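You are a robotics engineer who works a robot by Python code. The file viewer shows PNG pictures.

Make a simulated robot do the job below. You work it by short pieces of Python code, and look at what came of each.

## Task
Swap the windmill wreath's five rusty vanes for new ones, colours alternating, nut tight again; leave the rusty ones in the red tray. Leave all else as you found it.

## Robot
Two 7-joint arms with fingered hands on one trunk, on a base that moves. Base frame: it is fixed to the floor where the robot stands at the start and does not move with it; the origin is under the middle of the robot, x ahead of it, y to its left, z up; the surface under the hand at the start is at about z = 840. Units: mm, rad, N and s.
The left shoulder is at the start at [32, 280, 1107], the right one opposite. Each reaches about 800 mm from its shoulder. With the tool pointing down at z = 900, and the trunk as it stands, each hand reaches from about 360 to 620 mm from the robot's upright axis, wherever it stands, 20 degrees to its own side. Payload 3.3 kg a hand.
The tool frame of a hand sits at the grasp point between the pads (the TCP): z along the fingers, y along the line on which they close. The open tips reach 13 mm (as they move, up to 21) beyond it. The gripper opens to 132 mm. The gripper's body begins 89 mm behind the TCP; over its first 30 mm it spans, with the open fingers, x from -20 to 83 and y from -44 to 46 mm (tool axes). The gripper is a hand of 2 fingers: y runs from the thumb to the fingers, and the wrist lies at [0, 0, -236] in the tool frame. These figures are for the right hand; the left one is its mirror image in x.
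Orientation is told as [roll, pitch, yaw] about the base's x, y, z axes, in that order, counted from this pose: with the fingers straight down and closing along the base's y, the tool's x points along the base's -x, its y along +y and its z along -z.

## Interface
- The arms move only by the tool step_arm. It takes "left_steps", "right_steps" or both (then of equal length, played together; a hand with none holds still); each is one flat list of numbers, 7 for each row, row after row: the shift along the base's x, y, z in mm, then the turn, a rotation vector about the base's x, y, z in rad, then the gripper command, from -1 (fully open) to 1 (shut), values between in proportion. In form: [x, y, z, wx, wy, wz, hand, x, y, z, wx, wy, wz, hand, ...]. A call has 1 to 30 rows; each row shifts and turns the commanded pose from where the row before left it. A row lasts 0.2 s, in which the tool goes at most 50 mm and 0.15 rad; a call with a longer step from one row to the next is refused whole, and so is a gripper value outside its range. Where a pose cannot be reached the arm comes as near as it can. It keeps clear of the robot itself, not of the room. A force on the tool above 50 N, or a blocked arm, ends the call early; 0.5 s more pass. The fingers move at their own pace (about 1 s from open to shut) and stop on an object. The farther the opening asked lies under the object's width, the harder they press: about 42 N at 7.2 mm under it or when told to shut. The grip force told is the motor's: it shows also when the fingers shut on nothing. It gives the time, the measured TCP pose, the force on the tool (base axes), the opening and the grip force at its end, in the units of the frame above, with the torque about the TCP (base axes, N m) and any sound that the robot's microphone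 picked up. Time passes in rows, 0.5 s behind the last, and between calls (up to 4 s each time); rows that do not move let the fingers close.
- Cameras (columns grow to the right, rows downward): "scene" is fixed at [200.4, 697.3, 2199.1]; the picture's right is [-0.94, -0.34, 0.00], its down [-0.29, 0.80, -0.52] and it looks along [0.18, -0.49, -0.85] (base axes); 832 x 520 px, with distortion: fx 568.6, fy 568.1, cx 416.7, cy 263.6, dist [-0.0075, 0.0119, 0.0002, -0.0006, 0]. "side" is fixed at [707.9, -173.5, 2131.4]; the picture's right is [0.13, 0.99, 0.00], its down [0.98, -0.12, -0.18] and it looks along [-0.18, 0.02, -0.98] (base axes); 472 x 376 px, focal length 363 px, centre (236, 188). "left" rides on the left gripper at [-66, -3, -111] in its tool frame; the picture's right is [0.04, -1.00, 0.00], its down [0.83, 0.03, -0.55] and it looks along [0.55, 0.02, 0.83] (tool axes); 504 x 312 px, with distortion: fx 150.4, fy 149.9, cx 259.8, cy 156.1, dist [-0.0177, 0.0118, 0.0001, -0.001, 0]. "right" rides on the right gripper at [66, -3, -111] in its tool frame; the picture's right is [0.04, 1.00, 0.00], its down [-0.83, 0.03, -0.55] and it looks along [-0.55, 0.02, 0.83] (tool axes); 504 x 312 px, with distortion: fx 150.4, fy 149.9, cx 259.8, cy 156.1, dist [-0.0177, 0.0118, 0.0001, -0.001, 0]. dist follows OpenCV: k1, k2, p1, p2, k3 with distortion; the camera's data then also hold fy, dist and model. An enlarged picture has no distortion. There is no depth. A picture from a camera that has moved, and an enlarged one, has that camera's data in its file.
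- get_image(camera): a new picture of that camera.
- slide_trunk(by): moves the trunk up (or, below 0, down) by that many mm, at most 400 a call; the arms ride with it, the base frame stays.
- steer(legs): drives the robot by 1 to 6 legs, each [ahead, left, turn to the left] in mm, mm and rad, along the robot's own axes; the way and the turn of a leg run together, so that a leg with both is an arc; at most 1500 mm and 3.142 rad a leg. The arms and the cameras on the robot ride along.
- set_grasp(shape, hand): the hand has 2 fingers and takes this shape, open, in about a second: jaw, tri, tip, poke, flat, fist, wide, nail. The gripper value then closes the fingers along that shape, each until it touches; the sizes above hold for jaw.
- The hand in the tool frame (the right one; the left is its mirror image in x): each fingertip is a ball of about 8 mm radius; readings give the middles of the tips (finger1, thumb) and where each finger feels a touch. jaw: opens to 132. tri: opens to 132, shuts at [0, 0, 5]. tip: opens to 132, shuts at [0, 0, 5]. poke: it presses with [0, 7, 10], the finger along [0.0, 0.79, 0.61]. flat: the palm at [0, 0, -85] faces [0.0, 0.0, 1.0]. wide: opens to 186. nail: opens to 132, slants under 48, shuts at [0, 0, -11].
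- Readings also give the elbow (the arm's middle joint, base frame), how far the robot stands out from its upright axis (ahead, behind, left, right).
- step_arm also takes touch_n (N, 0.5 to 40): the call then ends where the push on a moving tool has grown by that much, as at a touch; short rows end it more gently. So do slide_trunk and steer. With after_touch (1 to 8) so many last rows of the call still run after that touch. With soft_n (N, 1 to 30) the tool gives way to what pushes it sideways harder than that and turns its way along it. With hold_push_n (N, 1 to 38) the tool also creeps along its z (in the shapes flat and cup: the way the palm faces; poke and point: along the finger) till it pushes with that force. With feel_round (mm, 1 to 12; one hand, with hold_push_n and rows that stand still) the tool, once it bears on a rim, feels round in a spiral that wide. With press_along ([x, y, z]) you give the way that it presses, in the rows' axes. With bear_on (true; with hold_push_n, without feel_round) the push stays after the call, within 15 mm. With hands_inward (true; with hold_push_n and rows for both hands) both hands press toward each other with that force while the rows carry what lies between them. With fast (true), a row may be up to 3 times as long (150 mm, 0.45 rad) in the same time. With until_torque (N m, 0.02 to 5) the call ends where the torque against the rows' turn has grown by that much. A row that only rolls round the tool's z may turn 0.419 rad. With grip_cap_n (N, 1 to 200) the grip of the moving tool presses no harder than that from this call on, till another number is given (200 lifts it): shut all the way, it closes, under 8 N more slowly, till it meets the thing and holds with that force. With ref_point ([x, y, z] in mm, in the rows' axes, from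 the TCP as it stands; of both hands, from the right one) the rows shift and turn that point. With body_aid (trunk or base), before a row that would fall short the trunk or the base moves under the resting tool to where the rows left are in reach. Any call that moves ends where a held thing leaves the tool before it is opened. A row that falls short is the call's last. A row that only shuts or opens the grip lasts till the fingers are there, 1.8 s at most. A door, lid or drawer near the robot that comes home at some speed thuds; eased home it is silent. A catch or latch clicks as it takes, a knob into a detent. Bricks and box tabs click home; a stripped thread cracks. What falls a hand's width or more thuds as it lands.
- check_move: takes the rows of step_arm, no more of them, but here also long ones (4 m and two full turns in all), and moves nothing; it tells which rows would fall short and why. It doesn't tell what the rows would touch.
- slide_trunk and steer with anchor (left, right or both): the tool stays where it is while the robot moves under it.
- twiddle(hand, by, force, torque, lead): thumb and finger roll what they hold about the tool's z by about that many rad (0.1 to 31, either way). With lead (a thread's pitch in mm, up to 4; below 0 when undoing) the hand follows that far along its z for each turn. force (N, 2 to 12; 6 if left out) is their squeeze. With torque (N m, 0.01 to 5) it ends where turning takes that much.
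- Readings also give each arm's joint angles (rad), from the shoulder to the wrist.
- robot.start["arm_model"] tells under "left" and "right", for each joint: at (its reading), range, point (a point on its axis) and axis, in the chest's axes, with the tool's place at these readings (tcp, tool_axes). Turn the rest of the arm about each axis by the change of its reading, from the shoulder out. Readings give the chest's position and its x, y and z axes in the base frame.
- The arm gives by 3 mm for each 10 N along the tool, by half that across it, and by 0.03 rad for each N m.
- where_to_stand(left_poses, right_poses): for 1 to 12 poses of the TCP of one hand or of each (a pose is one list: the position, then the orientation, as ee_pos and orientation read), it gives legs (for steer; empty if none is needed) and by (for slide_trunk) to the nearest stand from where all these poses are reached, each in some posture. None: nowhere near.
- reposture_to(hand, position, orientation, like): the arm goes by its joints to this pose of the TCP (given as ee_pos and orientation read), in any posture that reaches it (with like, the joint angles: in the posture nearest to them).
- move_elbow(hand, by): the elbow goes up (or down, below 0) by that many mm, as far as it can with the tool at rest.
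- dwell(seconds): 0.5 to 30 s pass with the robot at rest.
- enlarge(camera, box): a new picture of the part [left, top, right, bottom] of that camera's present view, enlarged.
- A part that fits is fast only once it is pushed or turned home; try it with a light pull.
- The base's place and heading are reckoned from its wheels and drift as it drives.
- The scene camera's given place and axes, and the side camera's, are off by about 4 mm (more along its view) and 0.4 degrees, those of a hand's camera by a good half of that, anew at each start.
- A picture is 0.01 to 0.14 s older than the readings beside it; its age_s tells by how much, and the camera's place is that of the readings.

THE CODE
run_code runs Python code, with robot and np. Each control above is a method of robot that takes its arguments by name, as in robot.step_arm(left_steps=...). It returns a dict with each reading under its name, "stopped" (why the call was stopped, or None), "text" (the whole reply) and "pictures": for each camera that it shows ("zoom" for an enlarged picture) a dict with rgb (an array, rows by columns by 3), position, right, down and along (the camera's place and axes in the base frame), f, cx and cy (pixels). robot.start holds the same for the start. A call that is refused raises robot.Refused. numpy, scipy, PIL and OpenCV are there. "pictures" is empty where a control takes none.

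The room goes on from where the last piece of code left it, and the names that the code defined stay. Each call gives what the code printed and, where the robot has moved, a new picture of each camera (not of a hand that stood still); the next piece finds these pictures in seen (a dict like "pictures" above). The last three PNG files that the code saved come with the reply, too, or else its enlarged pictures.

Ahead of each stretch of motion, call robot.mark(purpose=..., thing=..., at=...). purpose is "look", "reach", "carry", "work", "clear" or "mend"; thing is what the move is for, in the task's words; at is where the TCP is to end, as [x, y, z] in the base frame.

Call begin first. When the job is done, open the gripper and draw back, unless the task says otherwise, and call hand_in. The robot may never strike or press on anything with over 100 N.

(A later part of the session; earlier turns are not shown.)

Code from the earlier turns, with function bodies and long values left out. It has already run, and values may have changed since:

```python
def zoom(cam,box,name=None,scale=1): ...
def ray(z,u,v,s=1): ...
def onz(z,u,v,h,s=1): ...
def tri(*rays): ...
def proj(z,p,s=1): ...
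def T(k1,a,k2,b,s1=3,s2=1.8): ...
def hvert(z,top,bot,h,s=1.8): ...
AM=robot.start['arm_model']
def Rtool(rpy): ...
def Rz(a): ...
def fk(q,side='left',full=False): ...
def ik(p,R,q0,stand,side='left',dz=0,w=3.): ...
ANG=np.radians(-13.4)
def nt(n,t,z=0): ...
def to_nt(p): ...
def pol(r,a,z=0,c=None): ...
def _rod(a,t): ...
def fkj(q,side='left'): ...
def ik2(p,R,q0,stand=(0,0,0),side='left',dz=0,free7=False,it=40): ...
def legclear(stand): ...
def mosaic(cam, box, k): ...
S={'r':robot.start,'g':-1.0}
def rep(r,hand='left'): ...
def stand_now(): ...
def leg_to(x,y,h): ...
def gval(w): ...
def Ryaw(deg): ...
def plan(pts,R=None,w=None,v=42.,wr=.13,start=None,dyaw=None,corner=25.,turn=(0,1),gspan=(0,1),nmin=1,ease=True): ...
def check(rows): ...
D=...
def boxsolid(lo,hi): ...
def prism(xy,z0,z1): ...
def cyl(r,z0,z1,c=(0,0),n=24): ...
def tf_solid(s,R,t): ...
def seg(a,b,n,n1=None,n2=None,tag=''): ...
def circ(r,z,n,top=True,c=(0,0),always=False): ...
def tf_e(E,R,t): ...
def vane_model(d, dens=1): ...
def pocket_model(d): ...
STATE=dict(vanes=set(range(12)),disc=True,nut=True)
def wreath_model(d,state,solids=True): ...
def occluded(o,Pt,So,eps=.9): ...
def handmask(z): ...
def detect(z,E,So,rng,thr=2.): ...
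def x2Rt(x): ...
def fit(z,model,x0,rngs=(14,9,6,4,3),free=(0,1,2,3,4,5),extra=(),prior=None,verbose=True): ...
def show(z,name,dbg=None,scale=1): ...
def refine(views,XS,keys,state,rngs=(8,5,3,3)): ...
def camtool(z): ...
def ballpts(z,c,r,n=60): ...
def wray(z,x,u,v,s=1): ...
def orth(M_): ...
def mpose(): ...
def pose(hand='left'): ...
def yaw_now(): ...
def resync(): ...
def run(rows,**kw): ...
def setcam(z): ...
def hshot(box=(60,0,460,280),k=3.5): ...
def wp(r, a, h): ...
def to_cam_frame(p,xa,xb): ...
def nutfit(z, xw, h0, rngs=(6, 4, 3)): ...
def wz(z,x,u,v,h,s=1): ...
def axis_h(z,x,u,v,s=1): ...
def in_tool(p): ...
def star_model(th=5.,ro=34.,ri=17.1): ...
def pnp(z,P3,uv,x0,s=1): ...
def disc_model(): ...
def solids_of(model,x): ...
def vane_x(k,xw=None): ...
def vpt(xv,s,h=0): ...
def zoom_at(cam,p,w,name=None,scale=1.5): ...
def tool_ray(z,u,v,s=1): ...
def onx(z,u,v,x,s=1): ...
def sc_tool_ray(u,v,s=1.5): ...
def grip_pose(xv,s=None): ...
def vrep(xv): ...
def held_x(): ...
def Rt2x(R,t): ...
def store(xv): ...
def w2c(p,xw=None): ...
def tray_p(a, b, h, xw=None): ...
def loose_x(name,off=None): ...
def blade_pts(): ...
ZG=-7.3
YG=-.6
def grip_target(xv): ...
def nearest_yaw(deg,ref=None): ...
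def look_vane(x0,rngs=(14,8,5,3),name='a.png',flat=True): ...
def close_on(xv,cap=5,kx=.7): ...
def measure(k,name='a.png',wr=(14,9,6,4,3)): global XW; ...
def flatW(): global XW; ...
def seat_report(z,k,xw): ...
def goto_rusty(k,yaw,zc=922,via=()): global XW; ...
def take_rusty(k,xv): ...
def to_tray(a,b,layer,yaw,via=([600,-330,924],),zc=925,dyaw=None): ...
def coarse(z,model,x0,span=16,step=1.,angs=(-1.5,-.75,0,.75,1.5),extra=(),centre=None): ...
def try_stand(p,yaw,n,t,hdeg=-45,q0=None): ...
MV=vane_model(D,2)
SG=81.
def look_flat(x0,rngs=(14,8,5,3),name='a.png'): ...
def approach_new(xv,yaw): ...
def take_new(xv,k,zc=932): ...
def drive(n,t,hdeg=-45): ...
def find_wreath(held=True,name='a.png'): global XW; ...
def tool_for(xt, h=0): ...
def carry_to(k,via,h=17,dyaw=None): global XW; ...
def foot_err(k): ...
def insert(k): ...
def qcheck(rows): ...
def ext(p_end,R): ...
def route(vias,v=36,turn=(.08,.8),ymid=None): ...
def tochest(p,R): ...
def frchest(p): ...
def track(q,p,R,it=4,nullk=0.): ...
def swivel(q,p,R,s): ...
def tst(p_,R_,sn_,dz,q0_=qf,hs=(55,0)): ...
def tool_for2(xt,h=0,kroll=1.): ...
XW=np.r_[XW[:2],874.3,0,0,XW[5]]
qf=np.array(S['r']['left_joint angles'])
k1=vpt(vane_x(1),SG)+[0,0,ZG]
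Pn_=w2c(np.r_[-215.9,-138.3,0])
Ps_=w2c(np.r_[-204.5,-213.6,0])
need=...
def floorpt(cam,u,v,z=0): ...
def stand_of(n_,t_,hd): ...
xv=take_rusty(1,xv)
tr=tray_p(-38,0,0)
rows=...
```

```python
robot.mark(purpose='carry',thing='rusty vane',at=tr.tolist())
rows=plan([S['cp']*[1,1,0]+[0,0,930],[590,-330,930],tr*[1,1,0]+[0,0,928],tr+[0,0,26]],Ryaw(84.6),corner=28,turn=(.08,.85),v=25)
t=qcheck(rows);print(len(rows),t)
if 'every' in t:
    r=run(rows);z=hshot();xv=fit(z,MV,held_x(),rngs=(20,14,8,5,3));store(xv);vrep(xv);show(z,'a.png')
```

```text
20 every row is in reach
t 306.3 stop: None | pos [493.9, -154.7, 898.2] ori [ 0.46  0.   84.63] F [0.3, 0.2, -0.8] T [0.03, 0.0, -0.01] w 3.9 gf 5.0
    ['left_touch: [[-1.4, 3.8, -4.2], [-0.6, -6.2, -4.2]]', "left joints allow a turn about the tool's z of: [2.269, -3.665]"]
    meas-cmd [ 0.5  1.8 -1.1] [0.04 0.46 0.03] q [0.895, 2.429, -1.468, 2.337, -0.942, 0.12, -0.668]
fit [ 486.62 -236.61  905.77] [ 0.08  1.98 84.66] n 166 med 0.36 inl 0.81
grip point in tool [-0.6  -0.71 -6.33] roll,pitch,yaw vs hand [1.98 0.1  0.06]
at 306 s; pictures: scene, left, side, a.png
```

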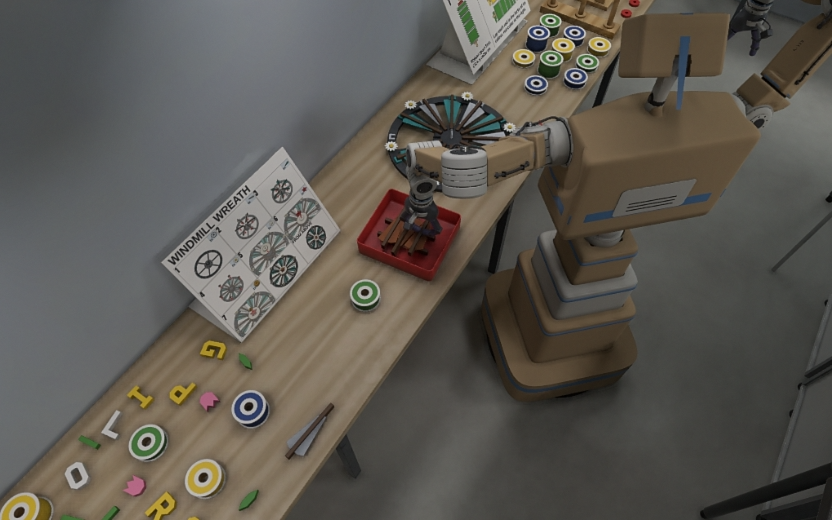

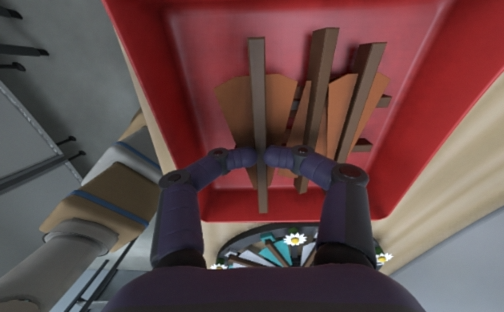

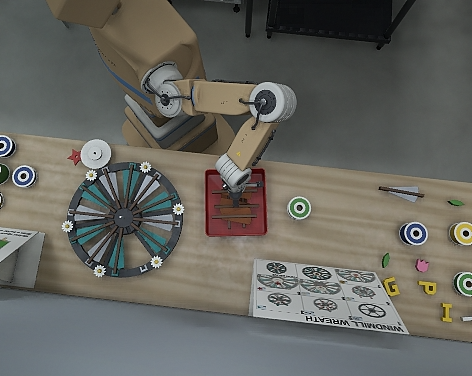

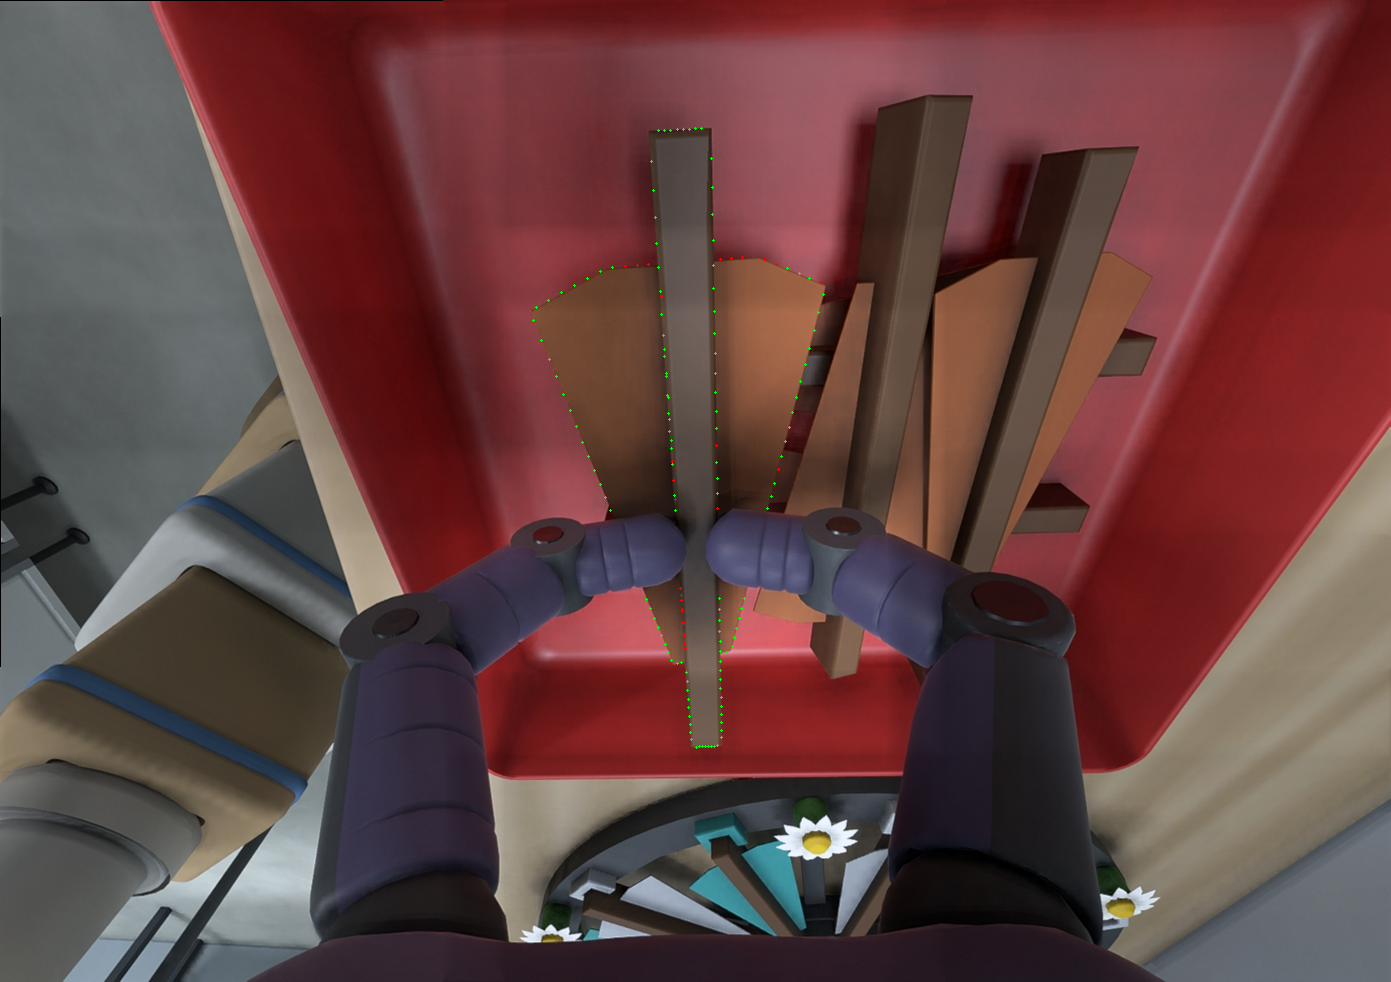

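```python
r=run([[0,0,-9,0,0,0,1],[0,0,-8,0,0,0,1],[0,0,-4,0,0,0,1]])
r=run([[0,0,-2.5,0,0,0,1]]*4,touch_n=1.5)
z=hshot();xv=fit(z,MV,held_x(),rngs=(14,8,5,3));vrep(xv);show(z,'a.png')
x=loose_x('S3');p=vpt(x,SG)+[0,0,ZG];print(p,to_nt(p),to_nt(S['cp']),to_nt(np.r_[stand_now()[:2],0]))
zs_=zoom_at('side',p,130,None);xx_=loose_x('S3',off=np.zeros(3));xf=fit(zs_,MV,xx_,rngs=(8,5,3),free=(0,1,5));print(xf[:2]-xx_[:2],np.degrees(xf[5]-xx_[5]));show(zs_,'b.png')
for stn in [(-345,190,-45),(-380,150,-45),(-400,100,-45),(-400,50,-45),(-400,50,-60),(-400,0,-70),(-400,100,-70)]:
    o=[ik2(p+[0,0,h],Ryaw(72.3),S['r']['left_joint angles'],stand_of(*stn),dz=77,it=60) for h in (0,80)]
    print(stn,[(a.round(2).tolist(),round(b,1),round(c,2)) for a,b,c in o],round(legclear(stand_of(*stn))))
```

```text
t 307.3 stop: None | pos [494.3, -155.9, 877.9] ori [ 0.46  0.   84.63] F [0.1, -0.3, -0.4] T [-0.01, -0.03, -0.04] w 3.9 gf 4.8
    ['left_touch: [[-1.7, 5.1, -3.8], [-0.2, -6.5, -4.2]]', "left joints allow a turn about the tool's z of: [2.269, -3.665]"]
    meas-cmd [ 0.9  0.6 -0.4] [0.04 0.46 0.03] q [0.916, 2.379, -1.543, 2.321, -0.911, 0.056, -0.677]
t 308.5 stop: stopped in row 4 (left hand): the force on the tool changed by as much as was asked; the commanded pose now lies on the row's line, as far along as the tool got | pos [493.7, -155.3, 873.7] ori [ 0.34  0.06 84.51] F [0.1, -0.1, -0.1] T [0.01, -0.03, -0.02] w 4.7 gf 4.6
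    ['left_touch: [[0.0, 4.0, -3.5], [0.1, -6.0, -3.8]]', "left joints allow a turn about the tool's z of: [2.269, -3.665]", "stopped in row 4 (left hand): the force on the tool changed by as much as was asked; the commanded pose now lies on the row's line, as far along as the tool got"]
fit [ 486.65 -235.52  880.86] [-0.22  1.4  84.55] n 151 med 0.39 inl 0.86
grip point in tool [-0.47 -0.56 -6.67] roll,pitch,yaw vs hand [1.03 0.3  0.04]
[564.04 437.53 850.7 ] [ 67.29 556.34] [136.25 -36.66] [-272.56 -393.62]
fit [538.64 367.07 858.  ] [ 0.    0.   72.03] n 177 med 0.11 inl 0.99
[ 1.47 -1.92] -0.22779797942310256
(-345, 190, -45) [([0.81, 2.31, -1.66, 2.25, -0.69, 0.01, -0.94], np.float64(0.1), np.float64(0.26)), ([0.95, 2.5, -1.36, 2.31, -1.04, 0.24, -0.93], np.float64(0.2), np.float64(0.06))] 204
(-380, 150, -45) [([0.8, 2.26, -1.66, 2.02, -0.69, 0.15, -1.06], np.float64(0.0), np.float64(0.3)), ([0.9, 2.43, -1.39, 2.06, -1.02, 0.31, -1.09], np.float64(0.1), np.float64(0.13))] 256
(-400, 100, -45) [([0.81, 2.22, -1.72, 1.78, -0.67, 0.3, -1.2], np.float64(0.0), np.float64(0.34)), ([0.87, 2.38, -1.46, 1.81, -1.0, 0.4, -1.28], np.float64(0.1), np.float64(0.18))] 305
(-400, 50, -45) [([0.81, 2.19, -1.83, 1.58, -0.6, 0.43, -1.31], np.float64(0.0), np.float64(0.37)), ([0.87, 2.35, -1.55, 1.59, -0.98, 0.49, -1.46], np.float64(0.1), np.float64(0.22))] 340
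(-400, 50, -60) [([1.11, 2.44, -2.24, 1.39, -0.6, 0.54, -1.51], np.float64(0.1), np.float64(0.12)), ([0.71, 2.46, -2.27, 1.49, -0.2, 0.74, -1.26], np.float64(0.1), np.float64(0.1))] 337
(-400, 0, -70) [([1.55, 2.43, -2.57, 0.48, -0.95, 0.91, -2.09], np.float64(5.8), np.float64(0.0)), ([1.31, 2.43, -2.53, 0.56, -0.94, 1.09, -2.04], np.float64(0.4), np.float64(0.03))] 359
(-400, 100, -70) [([1.06, 2.57, -2.49, 1.48, -0.34, 0.55, -1.37], np.float64(0.2), np.float64(0.0)), ([0.75, 2.57, -2.52, 1.56, -0.04, 0.71, -1.2], np.float64(0.2), np.float64(0.0))] 303
at 308 s; pictures: scene, left, side, a.png, b.png
```

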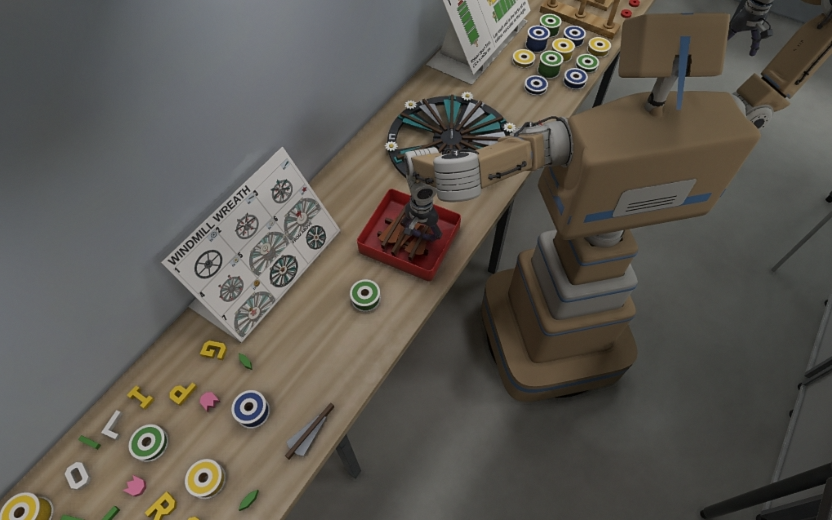

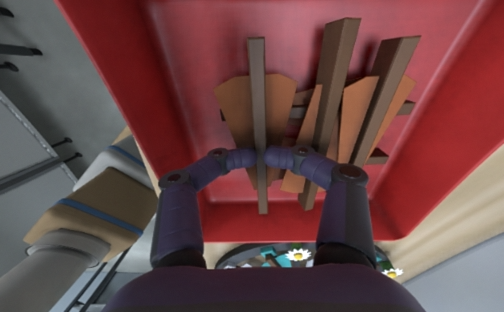

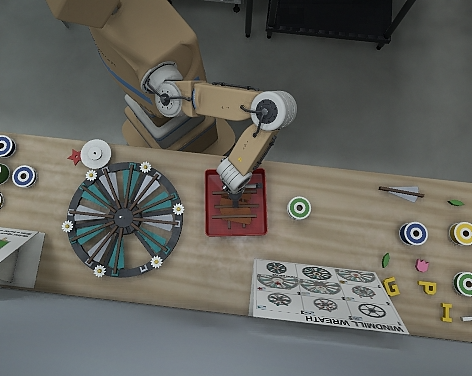

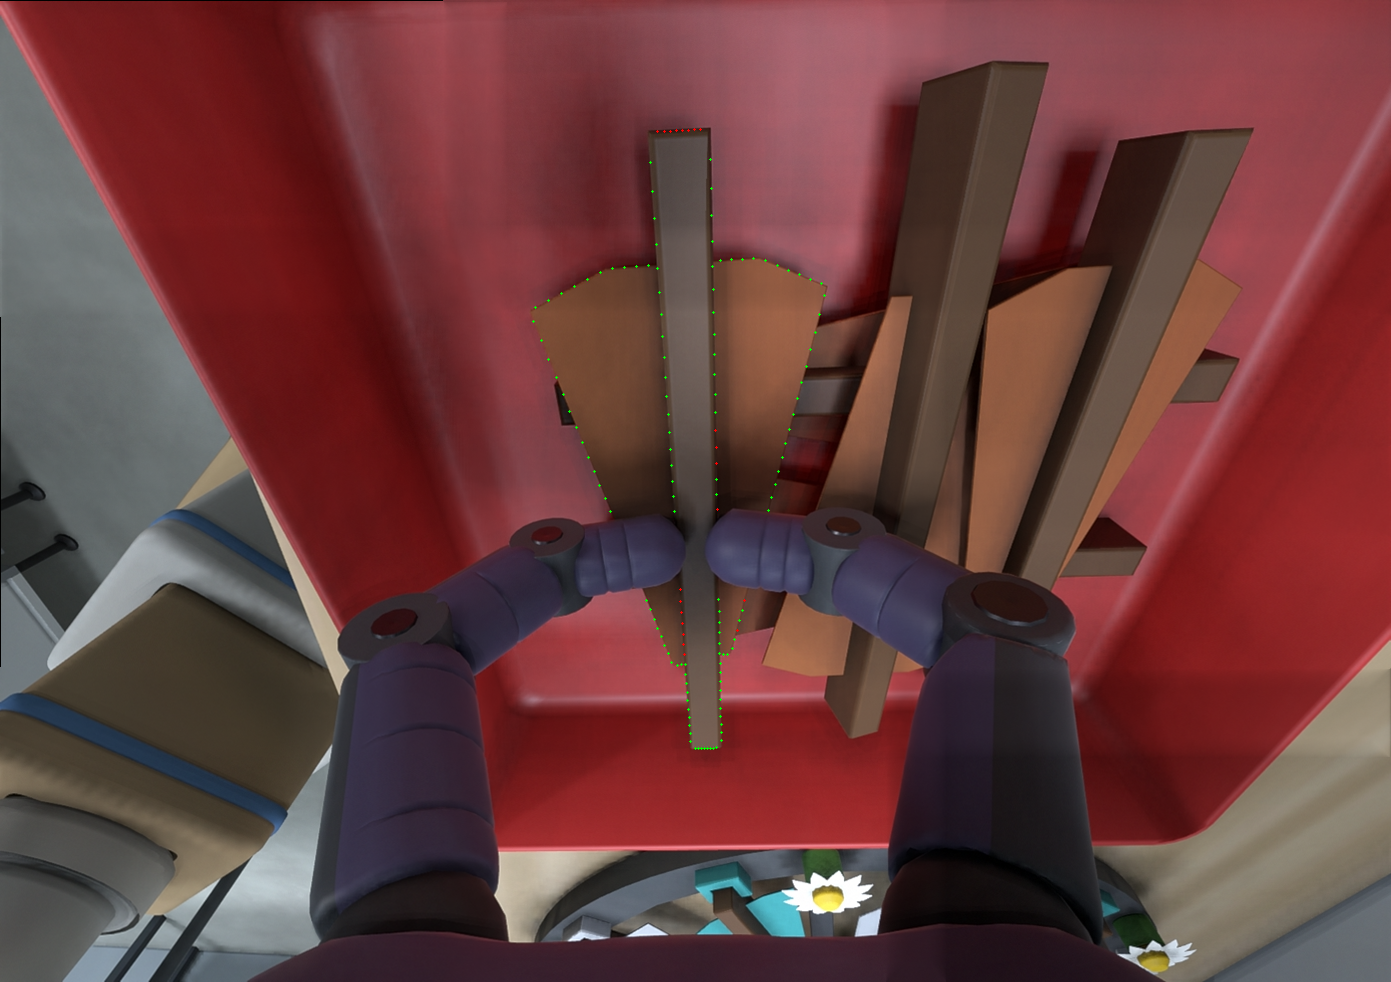

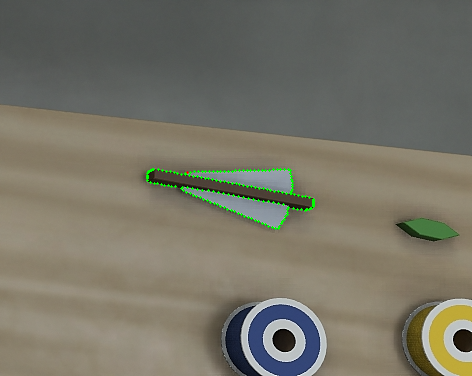

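```python
for stn in [(-400,100,-25),(-400,140,-25)]:
    o=[ik2(p+[0,0,h],Ryaw(72.3),S['r']['left_joint angles'],stand_of(*stn),dz=77,it=60) for h in (0,80)]
    print(stn,[(a.round(2).tolist(),round(b,1),round(c,2)) for a,b,c in o],round(legclear(stand_of(*stn))))
pe=S['cp']*[1,1,0]+[12,0,930]
rows=plan([S['cp']*[1,1,0]+[0,0,905],pe],corner=15,v=22,nmin=4);t=qcheck(rows);print(t)
if 'every' in t:
    robot.mark(purpose='clear',thing='rusty vane',at=pe.tolist())
    run([[0,0,0,0,0,0,gval(17)]]);rows[:,6]=gval(17);r=run(rows)
    if not r['stopped']:
        robot.mark(purpose='reach',thing='new vane',at=p.tolist())
        drive(-400,110,-25)
        z=hshot((0,0,504,280),3); xv=coarse(z,MV,loose_x('S3'),span=14,step=2.); xv=fit(z,MV,xv,rngs=(8,5,3),free=(0,1,5));show(z,'a.png');print(xv[:3]-x[:3],yaw_now())
```

```text
(-400, 100, -25) [([-0.0, 1.88, -0.52, 1.68, -0.97, 0.24, -1.1], np.float64(0.0), np.float64(0.5)), ([0.08, 2.1, -0.54, 1.75, -0.98, 0.43, -1.06], np.float64(0.0), np.float64(0.47))] 295
(-400, 140, -25) [([-0.14, 1.89, -0.35, 1.79, -0.97, 0.19, -0.95], np.float64(0.0), np.float64(0.5)), ([0.03, 2.1, -0.42, 1.86, -0.99, 0.39, -0.91], np.float64(0.0), np.float64(0.46))] 265
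every row is in reach
t 309.5 stop: None | pos [493.7, -155.3, 873.8] ori [ 0.34  0.06 84.51] F [-0.7, -0.2, -0.2] T [-0.01, 0.0, -0.01] w 16.2 gf 0.0
    ['left_mean force: [-0.26, -0.05, 0.12]', "left joints allow a turn about the tool's z of: [2.269, -3.665]"]
    meas-cmd [0.  0.  0.1] [0. 0. 0.] q [0.922, 2.367, -1.566, 2.316, -0.899, 0.038, -0.681]
t 310.7 stop: None | pos [505.8, -154.8, 929.2] ori [ 0.4  -0.06 84.45] F [0.7, 1.6, -0.4] T [0.01, 0.0, -0.03] w 16.5 gf 0.1
    ["left joints allow a turn about the tool's z of: [2.269, -3.665]"]
    meas-cmd [ 0.1  0.5 -0.8] [ 0.12  0.05 -0.06] q [0.838, 2.482, -1.339, 2.316, -0.974, 0.241, -0.665]
t 313.9 stop: None | pos [369.8, 524.9, 929.3] ori [  0.34   0.23 105.08] F [-0.4, 0.6, 0.1] T [-0.03, -0.02, 0.01] w 16.5 gf 0.0
leg [-396.49  339.9     0.36] stand [ -0.6  111.9   -0.67] [-406.52  108.71]
coarse 2.0 6.0 -1.5000000000000002
fit [540.75 365.52 858.  ] [ 0.    0.   71.27] n 81 med 0.35 inl 0.74
[1.38 5.14 0.  ] 105.08045962699299
at 314 s; pictures: scene, right, left, side, a.png
```

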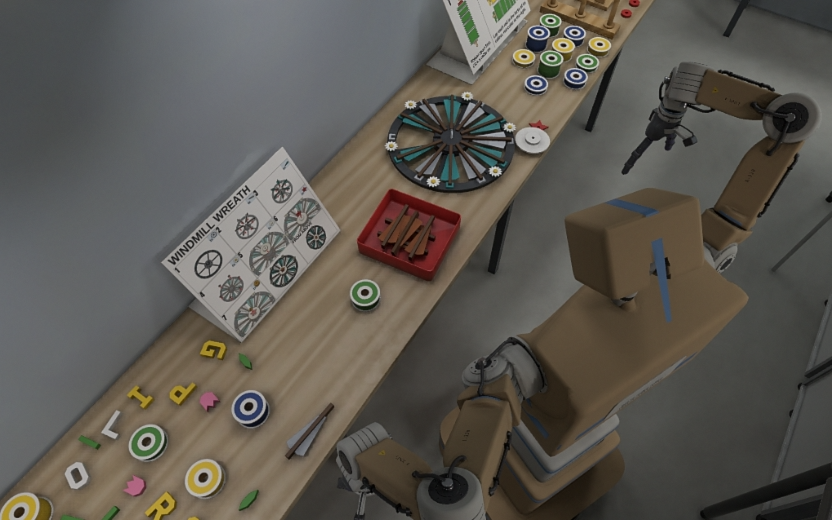

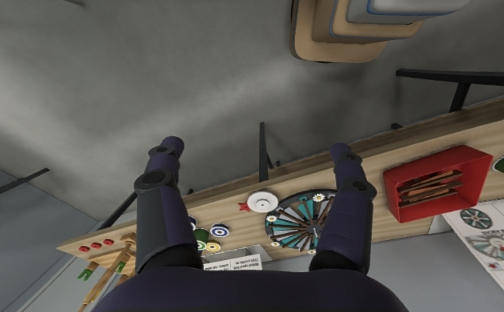

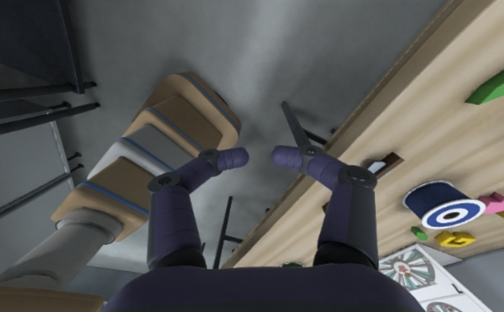

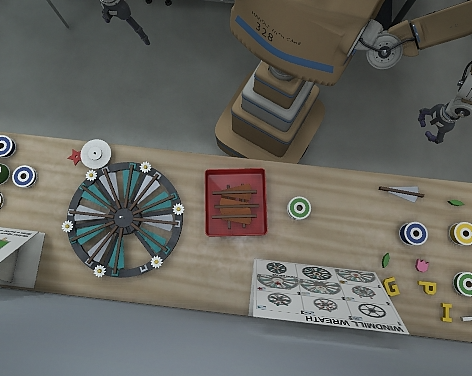

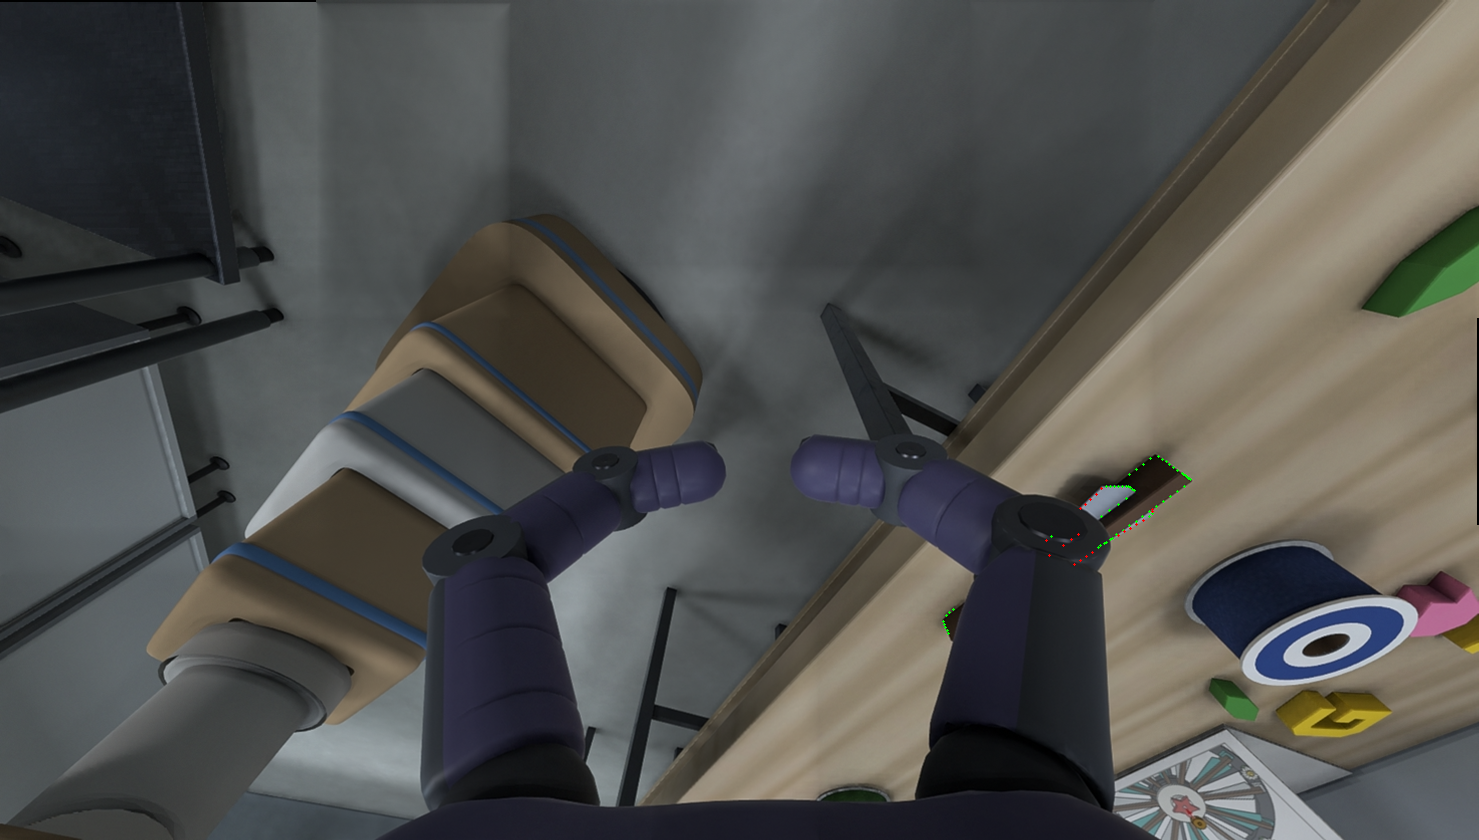

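```python
xv=np.r_[540.9,365.2,858,0,0,np.radians(72.1)]
R=Ryaw(72.1);tgt=vpt(xv,SG)+[0,0,ZG]
rows=plan([tgt+[-25,10,62],tgt+[0,0,24]],R,corner=30,v=30,turn=(0,.85));t=qcheck(np.r_[rows,[[0,0,-25,0,0,0,S['g']]]]);print(t)
if 'every' in t:
    run(rows);z=hshot();xv=coarse(z,MV,xv,span=8);xv=fit(z,MV,xv,rngs=(8,5,3),free=(0,1,2,5));vrep(xv);show(z,'a.png')
```

```text
every row is in reach
t 316.9 stop: None | pos [566.1, 441.0, 875.7] ori [ 0.34 -0.11 72.02] F [0.4, -0.7, 0.0] T [-0.01, -0.01, -0.04] w 16.5 gf 0.1
    ["left joints allow a turn about the tool's z of: [2.094, -4.189]"]
    meas-cmd [ 0.3  -1.28  1.  ] [ 0.21  0.29 -0.08] q [0.002, 1.813, -0.328, 1.642, -1.204, 0.218, -1.147]
coarse -2.0 2.0 0.0
fit [538.91 367.45 857.04] [ 0.    0.   72.16] n 167 med 0.33 inl 0.95
grip point in tool [-1.53  2.67 17.66] roll,pitch,yaw vs hand [0.   0.   0.06]
at 317 s; pictures: scene, left, side, a.png
```

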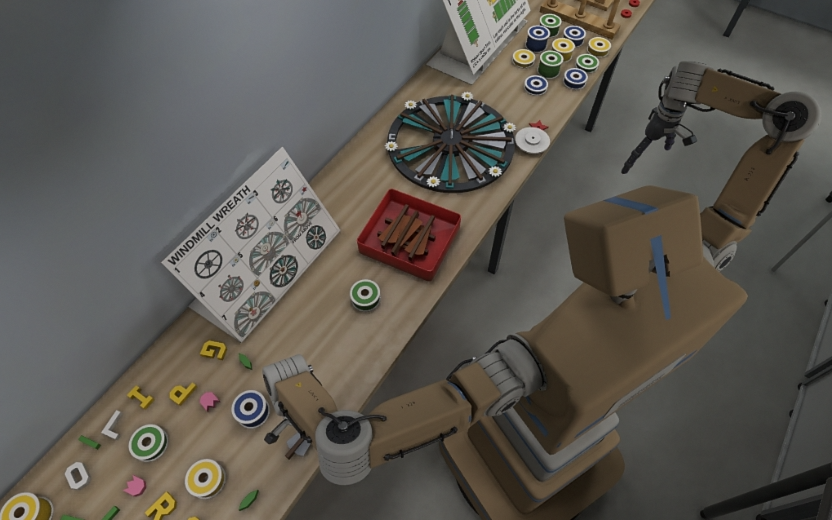

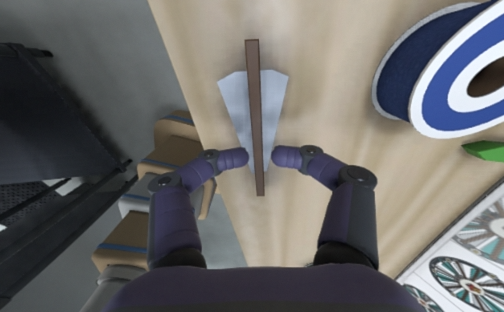

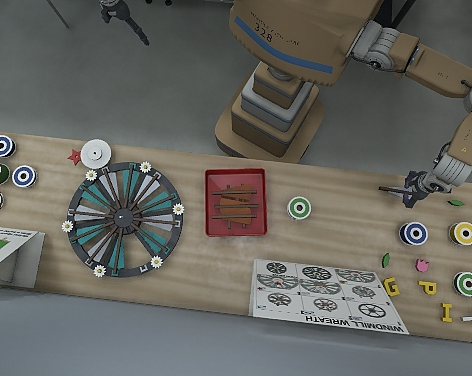

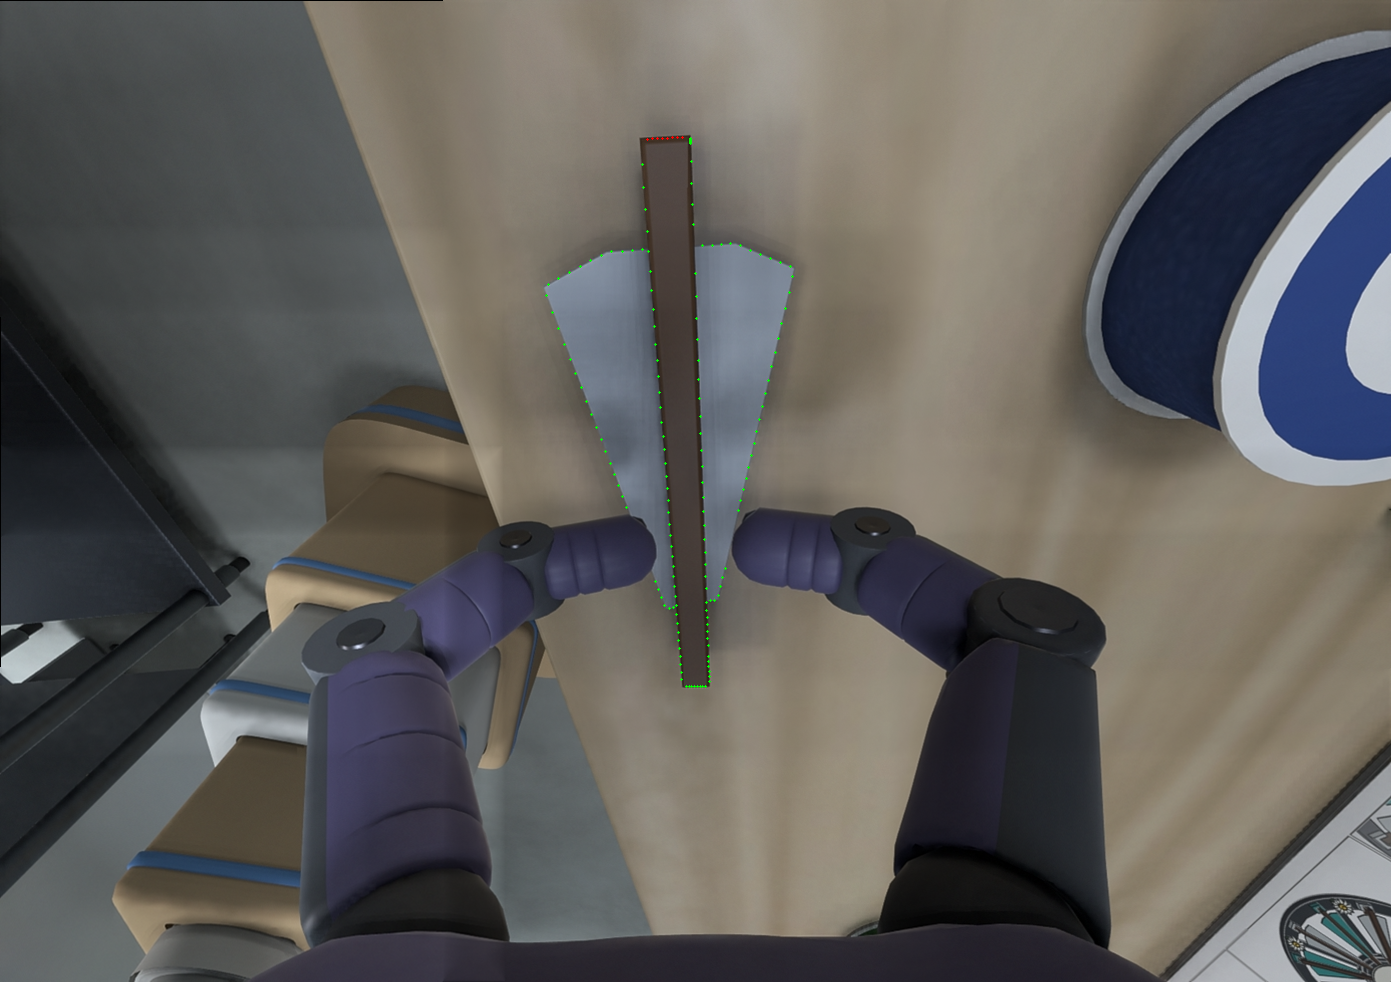

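```python
tgt=vpt(xv,SG)+[0,0,ZG]-R@np.array([0,YG,0])
rows=plan([tgt+[0,0,14],tgt+[0,0,3]],R,corner=6,v=9)
run(rows);z=hshot();x=coarse(z,MV,np.r_[xv[:3],0,0,xv[5]],span=5,angs=(-.7,0,.7));xv=look_flat(x)
```

```text
t 318.0 stop: None | pos [561.4, 444.5, 853.7] ori [ 0.46 -0.06 71.96] F [-0.5, -0.7, 0.4] T [0.01, 0.04, 0.06] w 16.5 gf 0.1
    ["left joints allow a turn about the tool's z of: [2.443, -4.189]"]
    meas-cmd [-1.76 -0.24  0.96] [ 0.2   0.42 -0.14] q [-0.005, 1.773, -0.368, 1.634, -1.162, 0.178, -1.155]
coarse 1.0 -1.0 0.0
fit [539.78 366.9  857.9 ] [ 0.    0.   72.07] n 161 med 0.32 inl 0.88
grip point in tool [ 0.25 -1.69 -5.17] roll,pitch,yaw vs hand [-0.31  0.04  0.06]
grip point in tool [ 0.22 -1.71 -5.13] roll,pitch,yaw vs hand [-0.22  0.35  0.05]
at 318 s; pictures: scene, left, side, a.png
```

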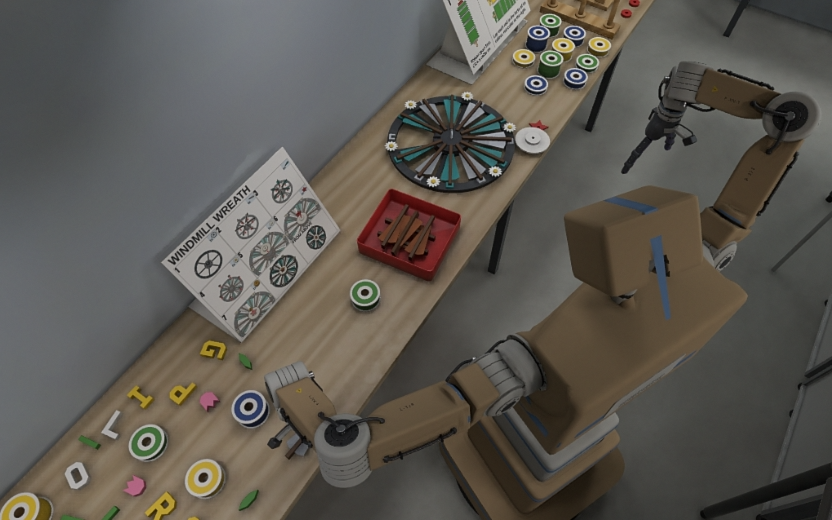

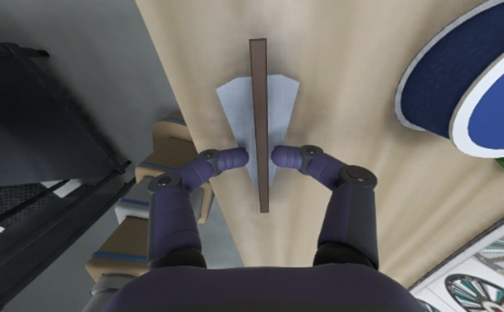

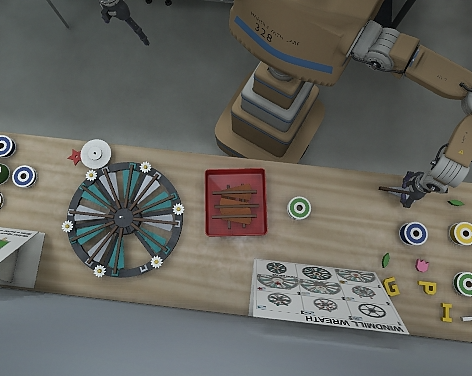

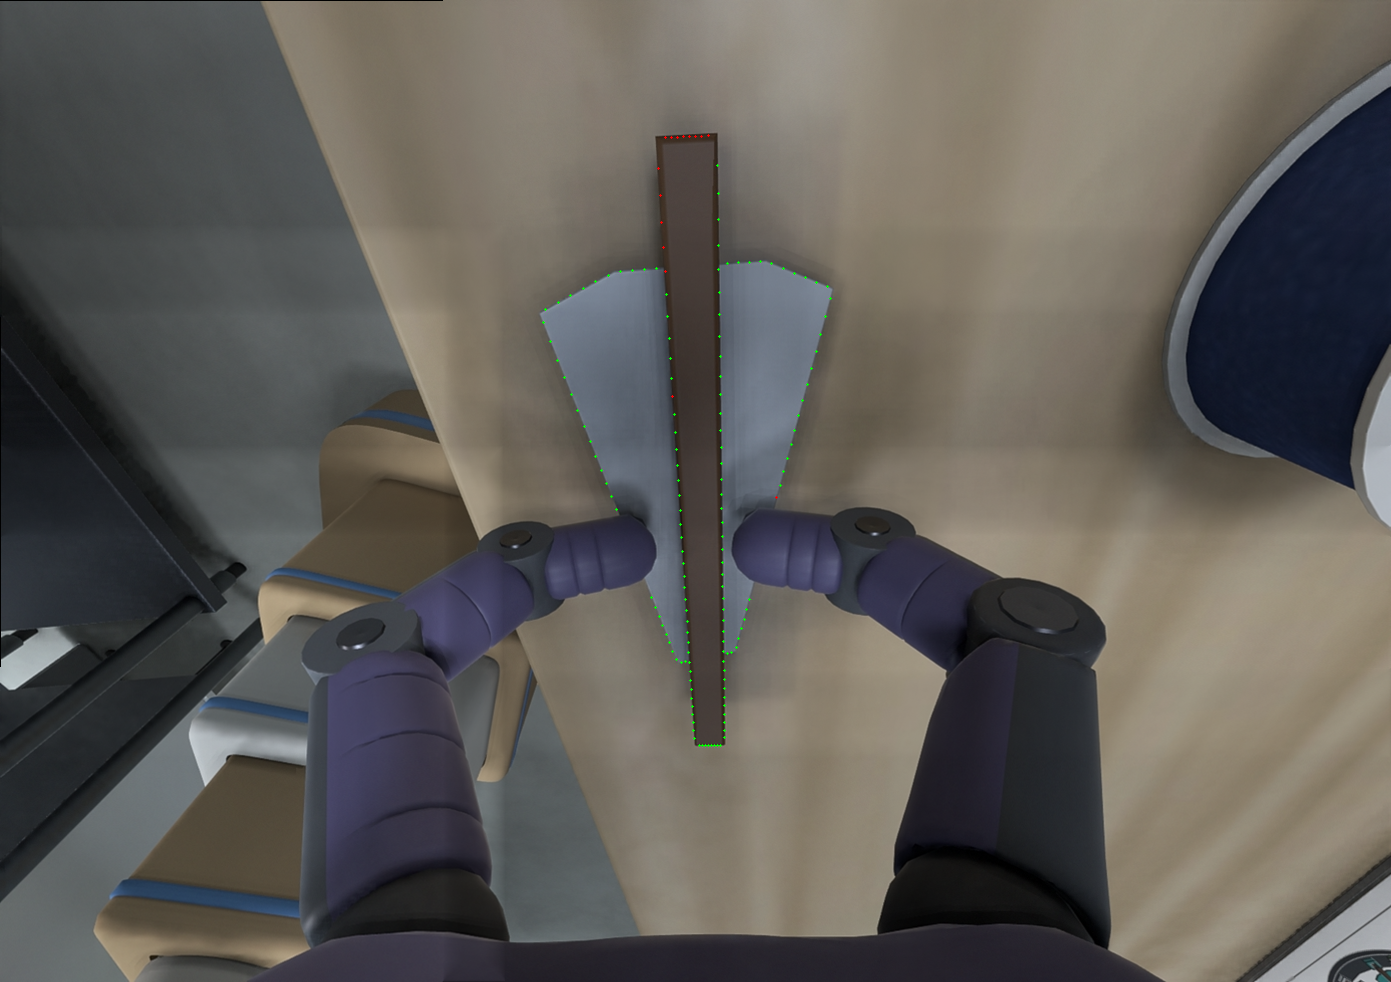

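```python
xv=take_new(xv,1,zc=934)
qn=np.array(S['r']['left_joint angles'])
need=[('k1',k1,16.7),('k1h',k1+[0,0,58],16.7),('hub',[XW[0],XW[1],881],61.7),('disc',[Pn_[0],Pn_[1],853],35),('disch',[Pn_[0],Pn_[1],930],35),('star',[Ps_[0],Ps_[1],841],58.5),('starh',[Ps_[0],Ps_[1],930],58.5)]
for stn in [(-400,-480,-62),(-410,-450,-66),(-420,-480,-64),(-410,-430,-70),(-420,-520,-60),(-400,-500,-66)]:
  o=[]
  for nm,p_,y_ in need:
    q_,e_,m_=ik2(np.array(p_,float),Ryaw(y_),qn,stand_of(*stn),dz=77,it=60);o.append('%s q1 %.2f q2 %.2f q4 %.2f e%.0f'%(nm,q_[0],q_[1],q_[3],e_))
  print(stn,' | '.join(o))
```

```text
t 319.2 stop: None | pos [563.9, 441.8, 850.9] ori [ 0.34  0.   72.02] F [0.0, -0.6, 0.6] T [-0.01, 0.01, 0.02] w 5.3 gf 5.5
    ['left_touch: [[0.4, 3.9, -4.3], [-0.1, -6.2, -5.4]]', "left joints allow a turn about the tool's z of: [2.618, -4.189]"]
    meas-cmd [-0.24 -2.44  0.29] [ 0.11  0.33 -0.08] q [-0.024, 1.761, -0.34, 1.625, -1.171, 0.169, -1.161]
fit [539.85 367.52 857.96] [-0.15  0.66 72.06] n 150 med 0.24 inl 0.9
grip point in tool [-0.53 -0.51 -6.85] roll,pitch,yaw vs hand [ 0.58  0.35 -0.03]
t 320.7 stop: None | pos [563.8, 443.4, 935.5] ori [ 0.34 -0.06 72.02] F [0.1, -0.7, -0.7] T [0.01, 0.0, 0.01] w 3.4 gf 4.8
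    ['left_touch: [[0.7, 3.6, -3.0], [0.0, -6.1, -3.5]]', "left joints allow a turn about the tool's z of: [2.094, -4.189]"]
    meas-cmd [-0.34 -0.84  1.5 ] [ 0.16  0.31 -0.08] q [0.079, 1.986, -0.368, 1.689, -1.213, 0.375, -1.122]
fit [540.11 367.68 941.05] [-0.36  0.35 72.11] n 149 med 0.2 inl 0.95
grip point in tool [-0.76 -0.64 -6.41] roll,pitch,yaw vs hand [0.22 0.45 0.01]
(-400, -480, -62) k1 q1 -0.78 q2 2.03 q4 0.99 e0 | k1h q1 -0.64 q2 2.05 q4 0.91 e0 | hub q1 -0.17 q2 1.96 q4 1.61 e0 | disc q1 -0.84 q2 2.22 q4 2.32 e0 | disch q1 -0.53 q2 2.20 q4 2.40 e0 | star q1 -1.02 q2 2.41 q4 2.03 e0 | starh q1 -0.77 q2 2.37 q4 2.10 e0
(-410, -450, -66) k1 q1 -0.75 q2 1.99 q4 0.96 e0 | k1h q1 -0.60 q2 2.02 q4 0.88 e0 | hub q1 -0.10 q2 1.95 q4 1.58 e0 | disc q1 -0.81 q2 2.18 q4 2.28 e0 | disch q1 -0.49 q2 2.19 q4 2.35 e0 | star q1 -1.00 q2 2.38 q4 1.98 e0 | starh q1 -0.75 q2 2.34 q4 2.05 e0
(-420, -480, -64) k1 q1 -0.87 q2 2.02 q4 0.87 e0 | k1h q1 -0.68 q2 2.06 q4 0.85 e0 | hub q1 -0.14 q2 1.95 q4 1.51 e0 | disc q1 -0.76 q2 2.13 q4 2.29 e0 | disch q1 -0.40 q2 2.17 q4 2.37 e0 | star q1 -0.97 q2 2.34 q4 2.02 e0 | starh q1 -0.71 q2 2.30 q4 2.08 e0
(-410, -430, -70) k1 q1 -0.62 q2 1.88 q4 0.89 e0 | k1h q1 -0.42 q2 1.98 q4 0.92 e0 | hub q1 0.09 q2 1.95 q4 1.61 e0 | disc q1 -0.76 q2 2.14 q4 2.29 e0 | disch q1 -0.41 q2 2.17 q4 2.36 e0 | star q1 -0.97 q2 2.34 q4 1.99 e0 | starh q1 -0.70 q2 2.29 q4 2.06 e0
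(-420, -520, -60) k1 q1 -1.00 q2 2.04 q4 0.79 e0 | k1h q1 -0.77 q2 2.10 q4 0.82 e0 | hub q1 -0.23 q2 1.95 q4 1.47 e0 | disc q1 -0.74 q2 2.12 q4 2.32 e0 | disch q1 -0.37 q2 2.16 q4 2.40 e0 | star q1 -0.97 q2 2.33 q4 2.07 e0 | starh q1 -0.70 q2 2.29 q4 2.14 e0
(-400, -500, -66) k1 q1 -0.52 q2 1.85 q4 0.90 e0 | k1h q1 -0.33 q2 1.97 q4 0.93 e0 | hub q1 0.28 q2 1.97 q4 1.66 e0 | disc q1 -0.65 q2 2.07 q4 2.44 e0 | disch q1 -0.22 q2 2.27 q4 2.51 e2 | star q1 -0.91 q2 2.27 q4 2.18 e0 | starh q1 -0.60 q2 2.23 q4 2.26 e0
at 321 s; pictures: scene, left, side, a.png
```

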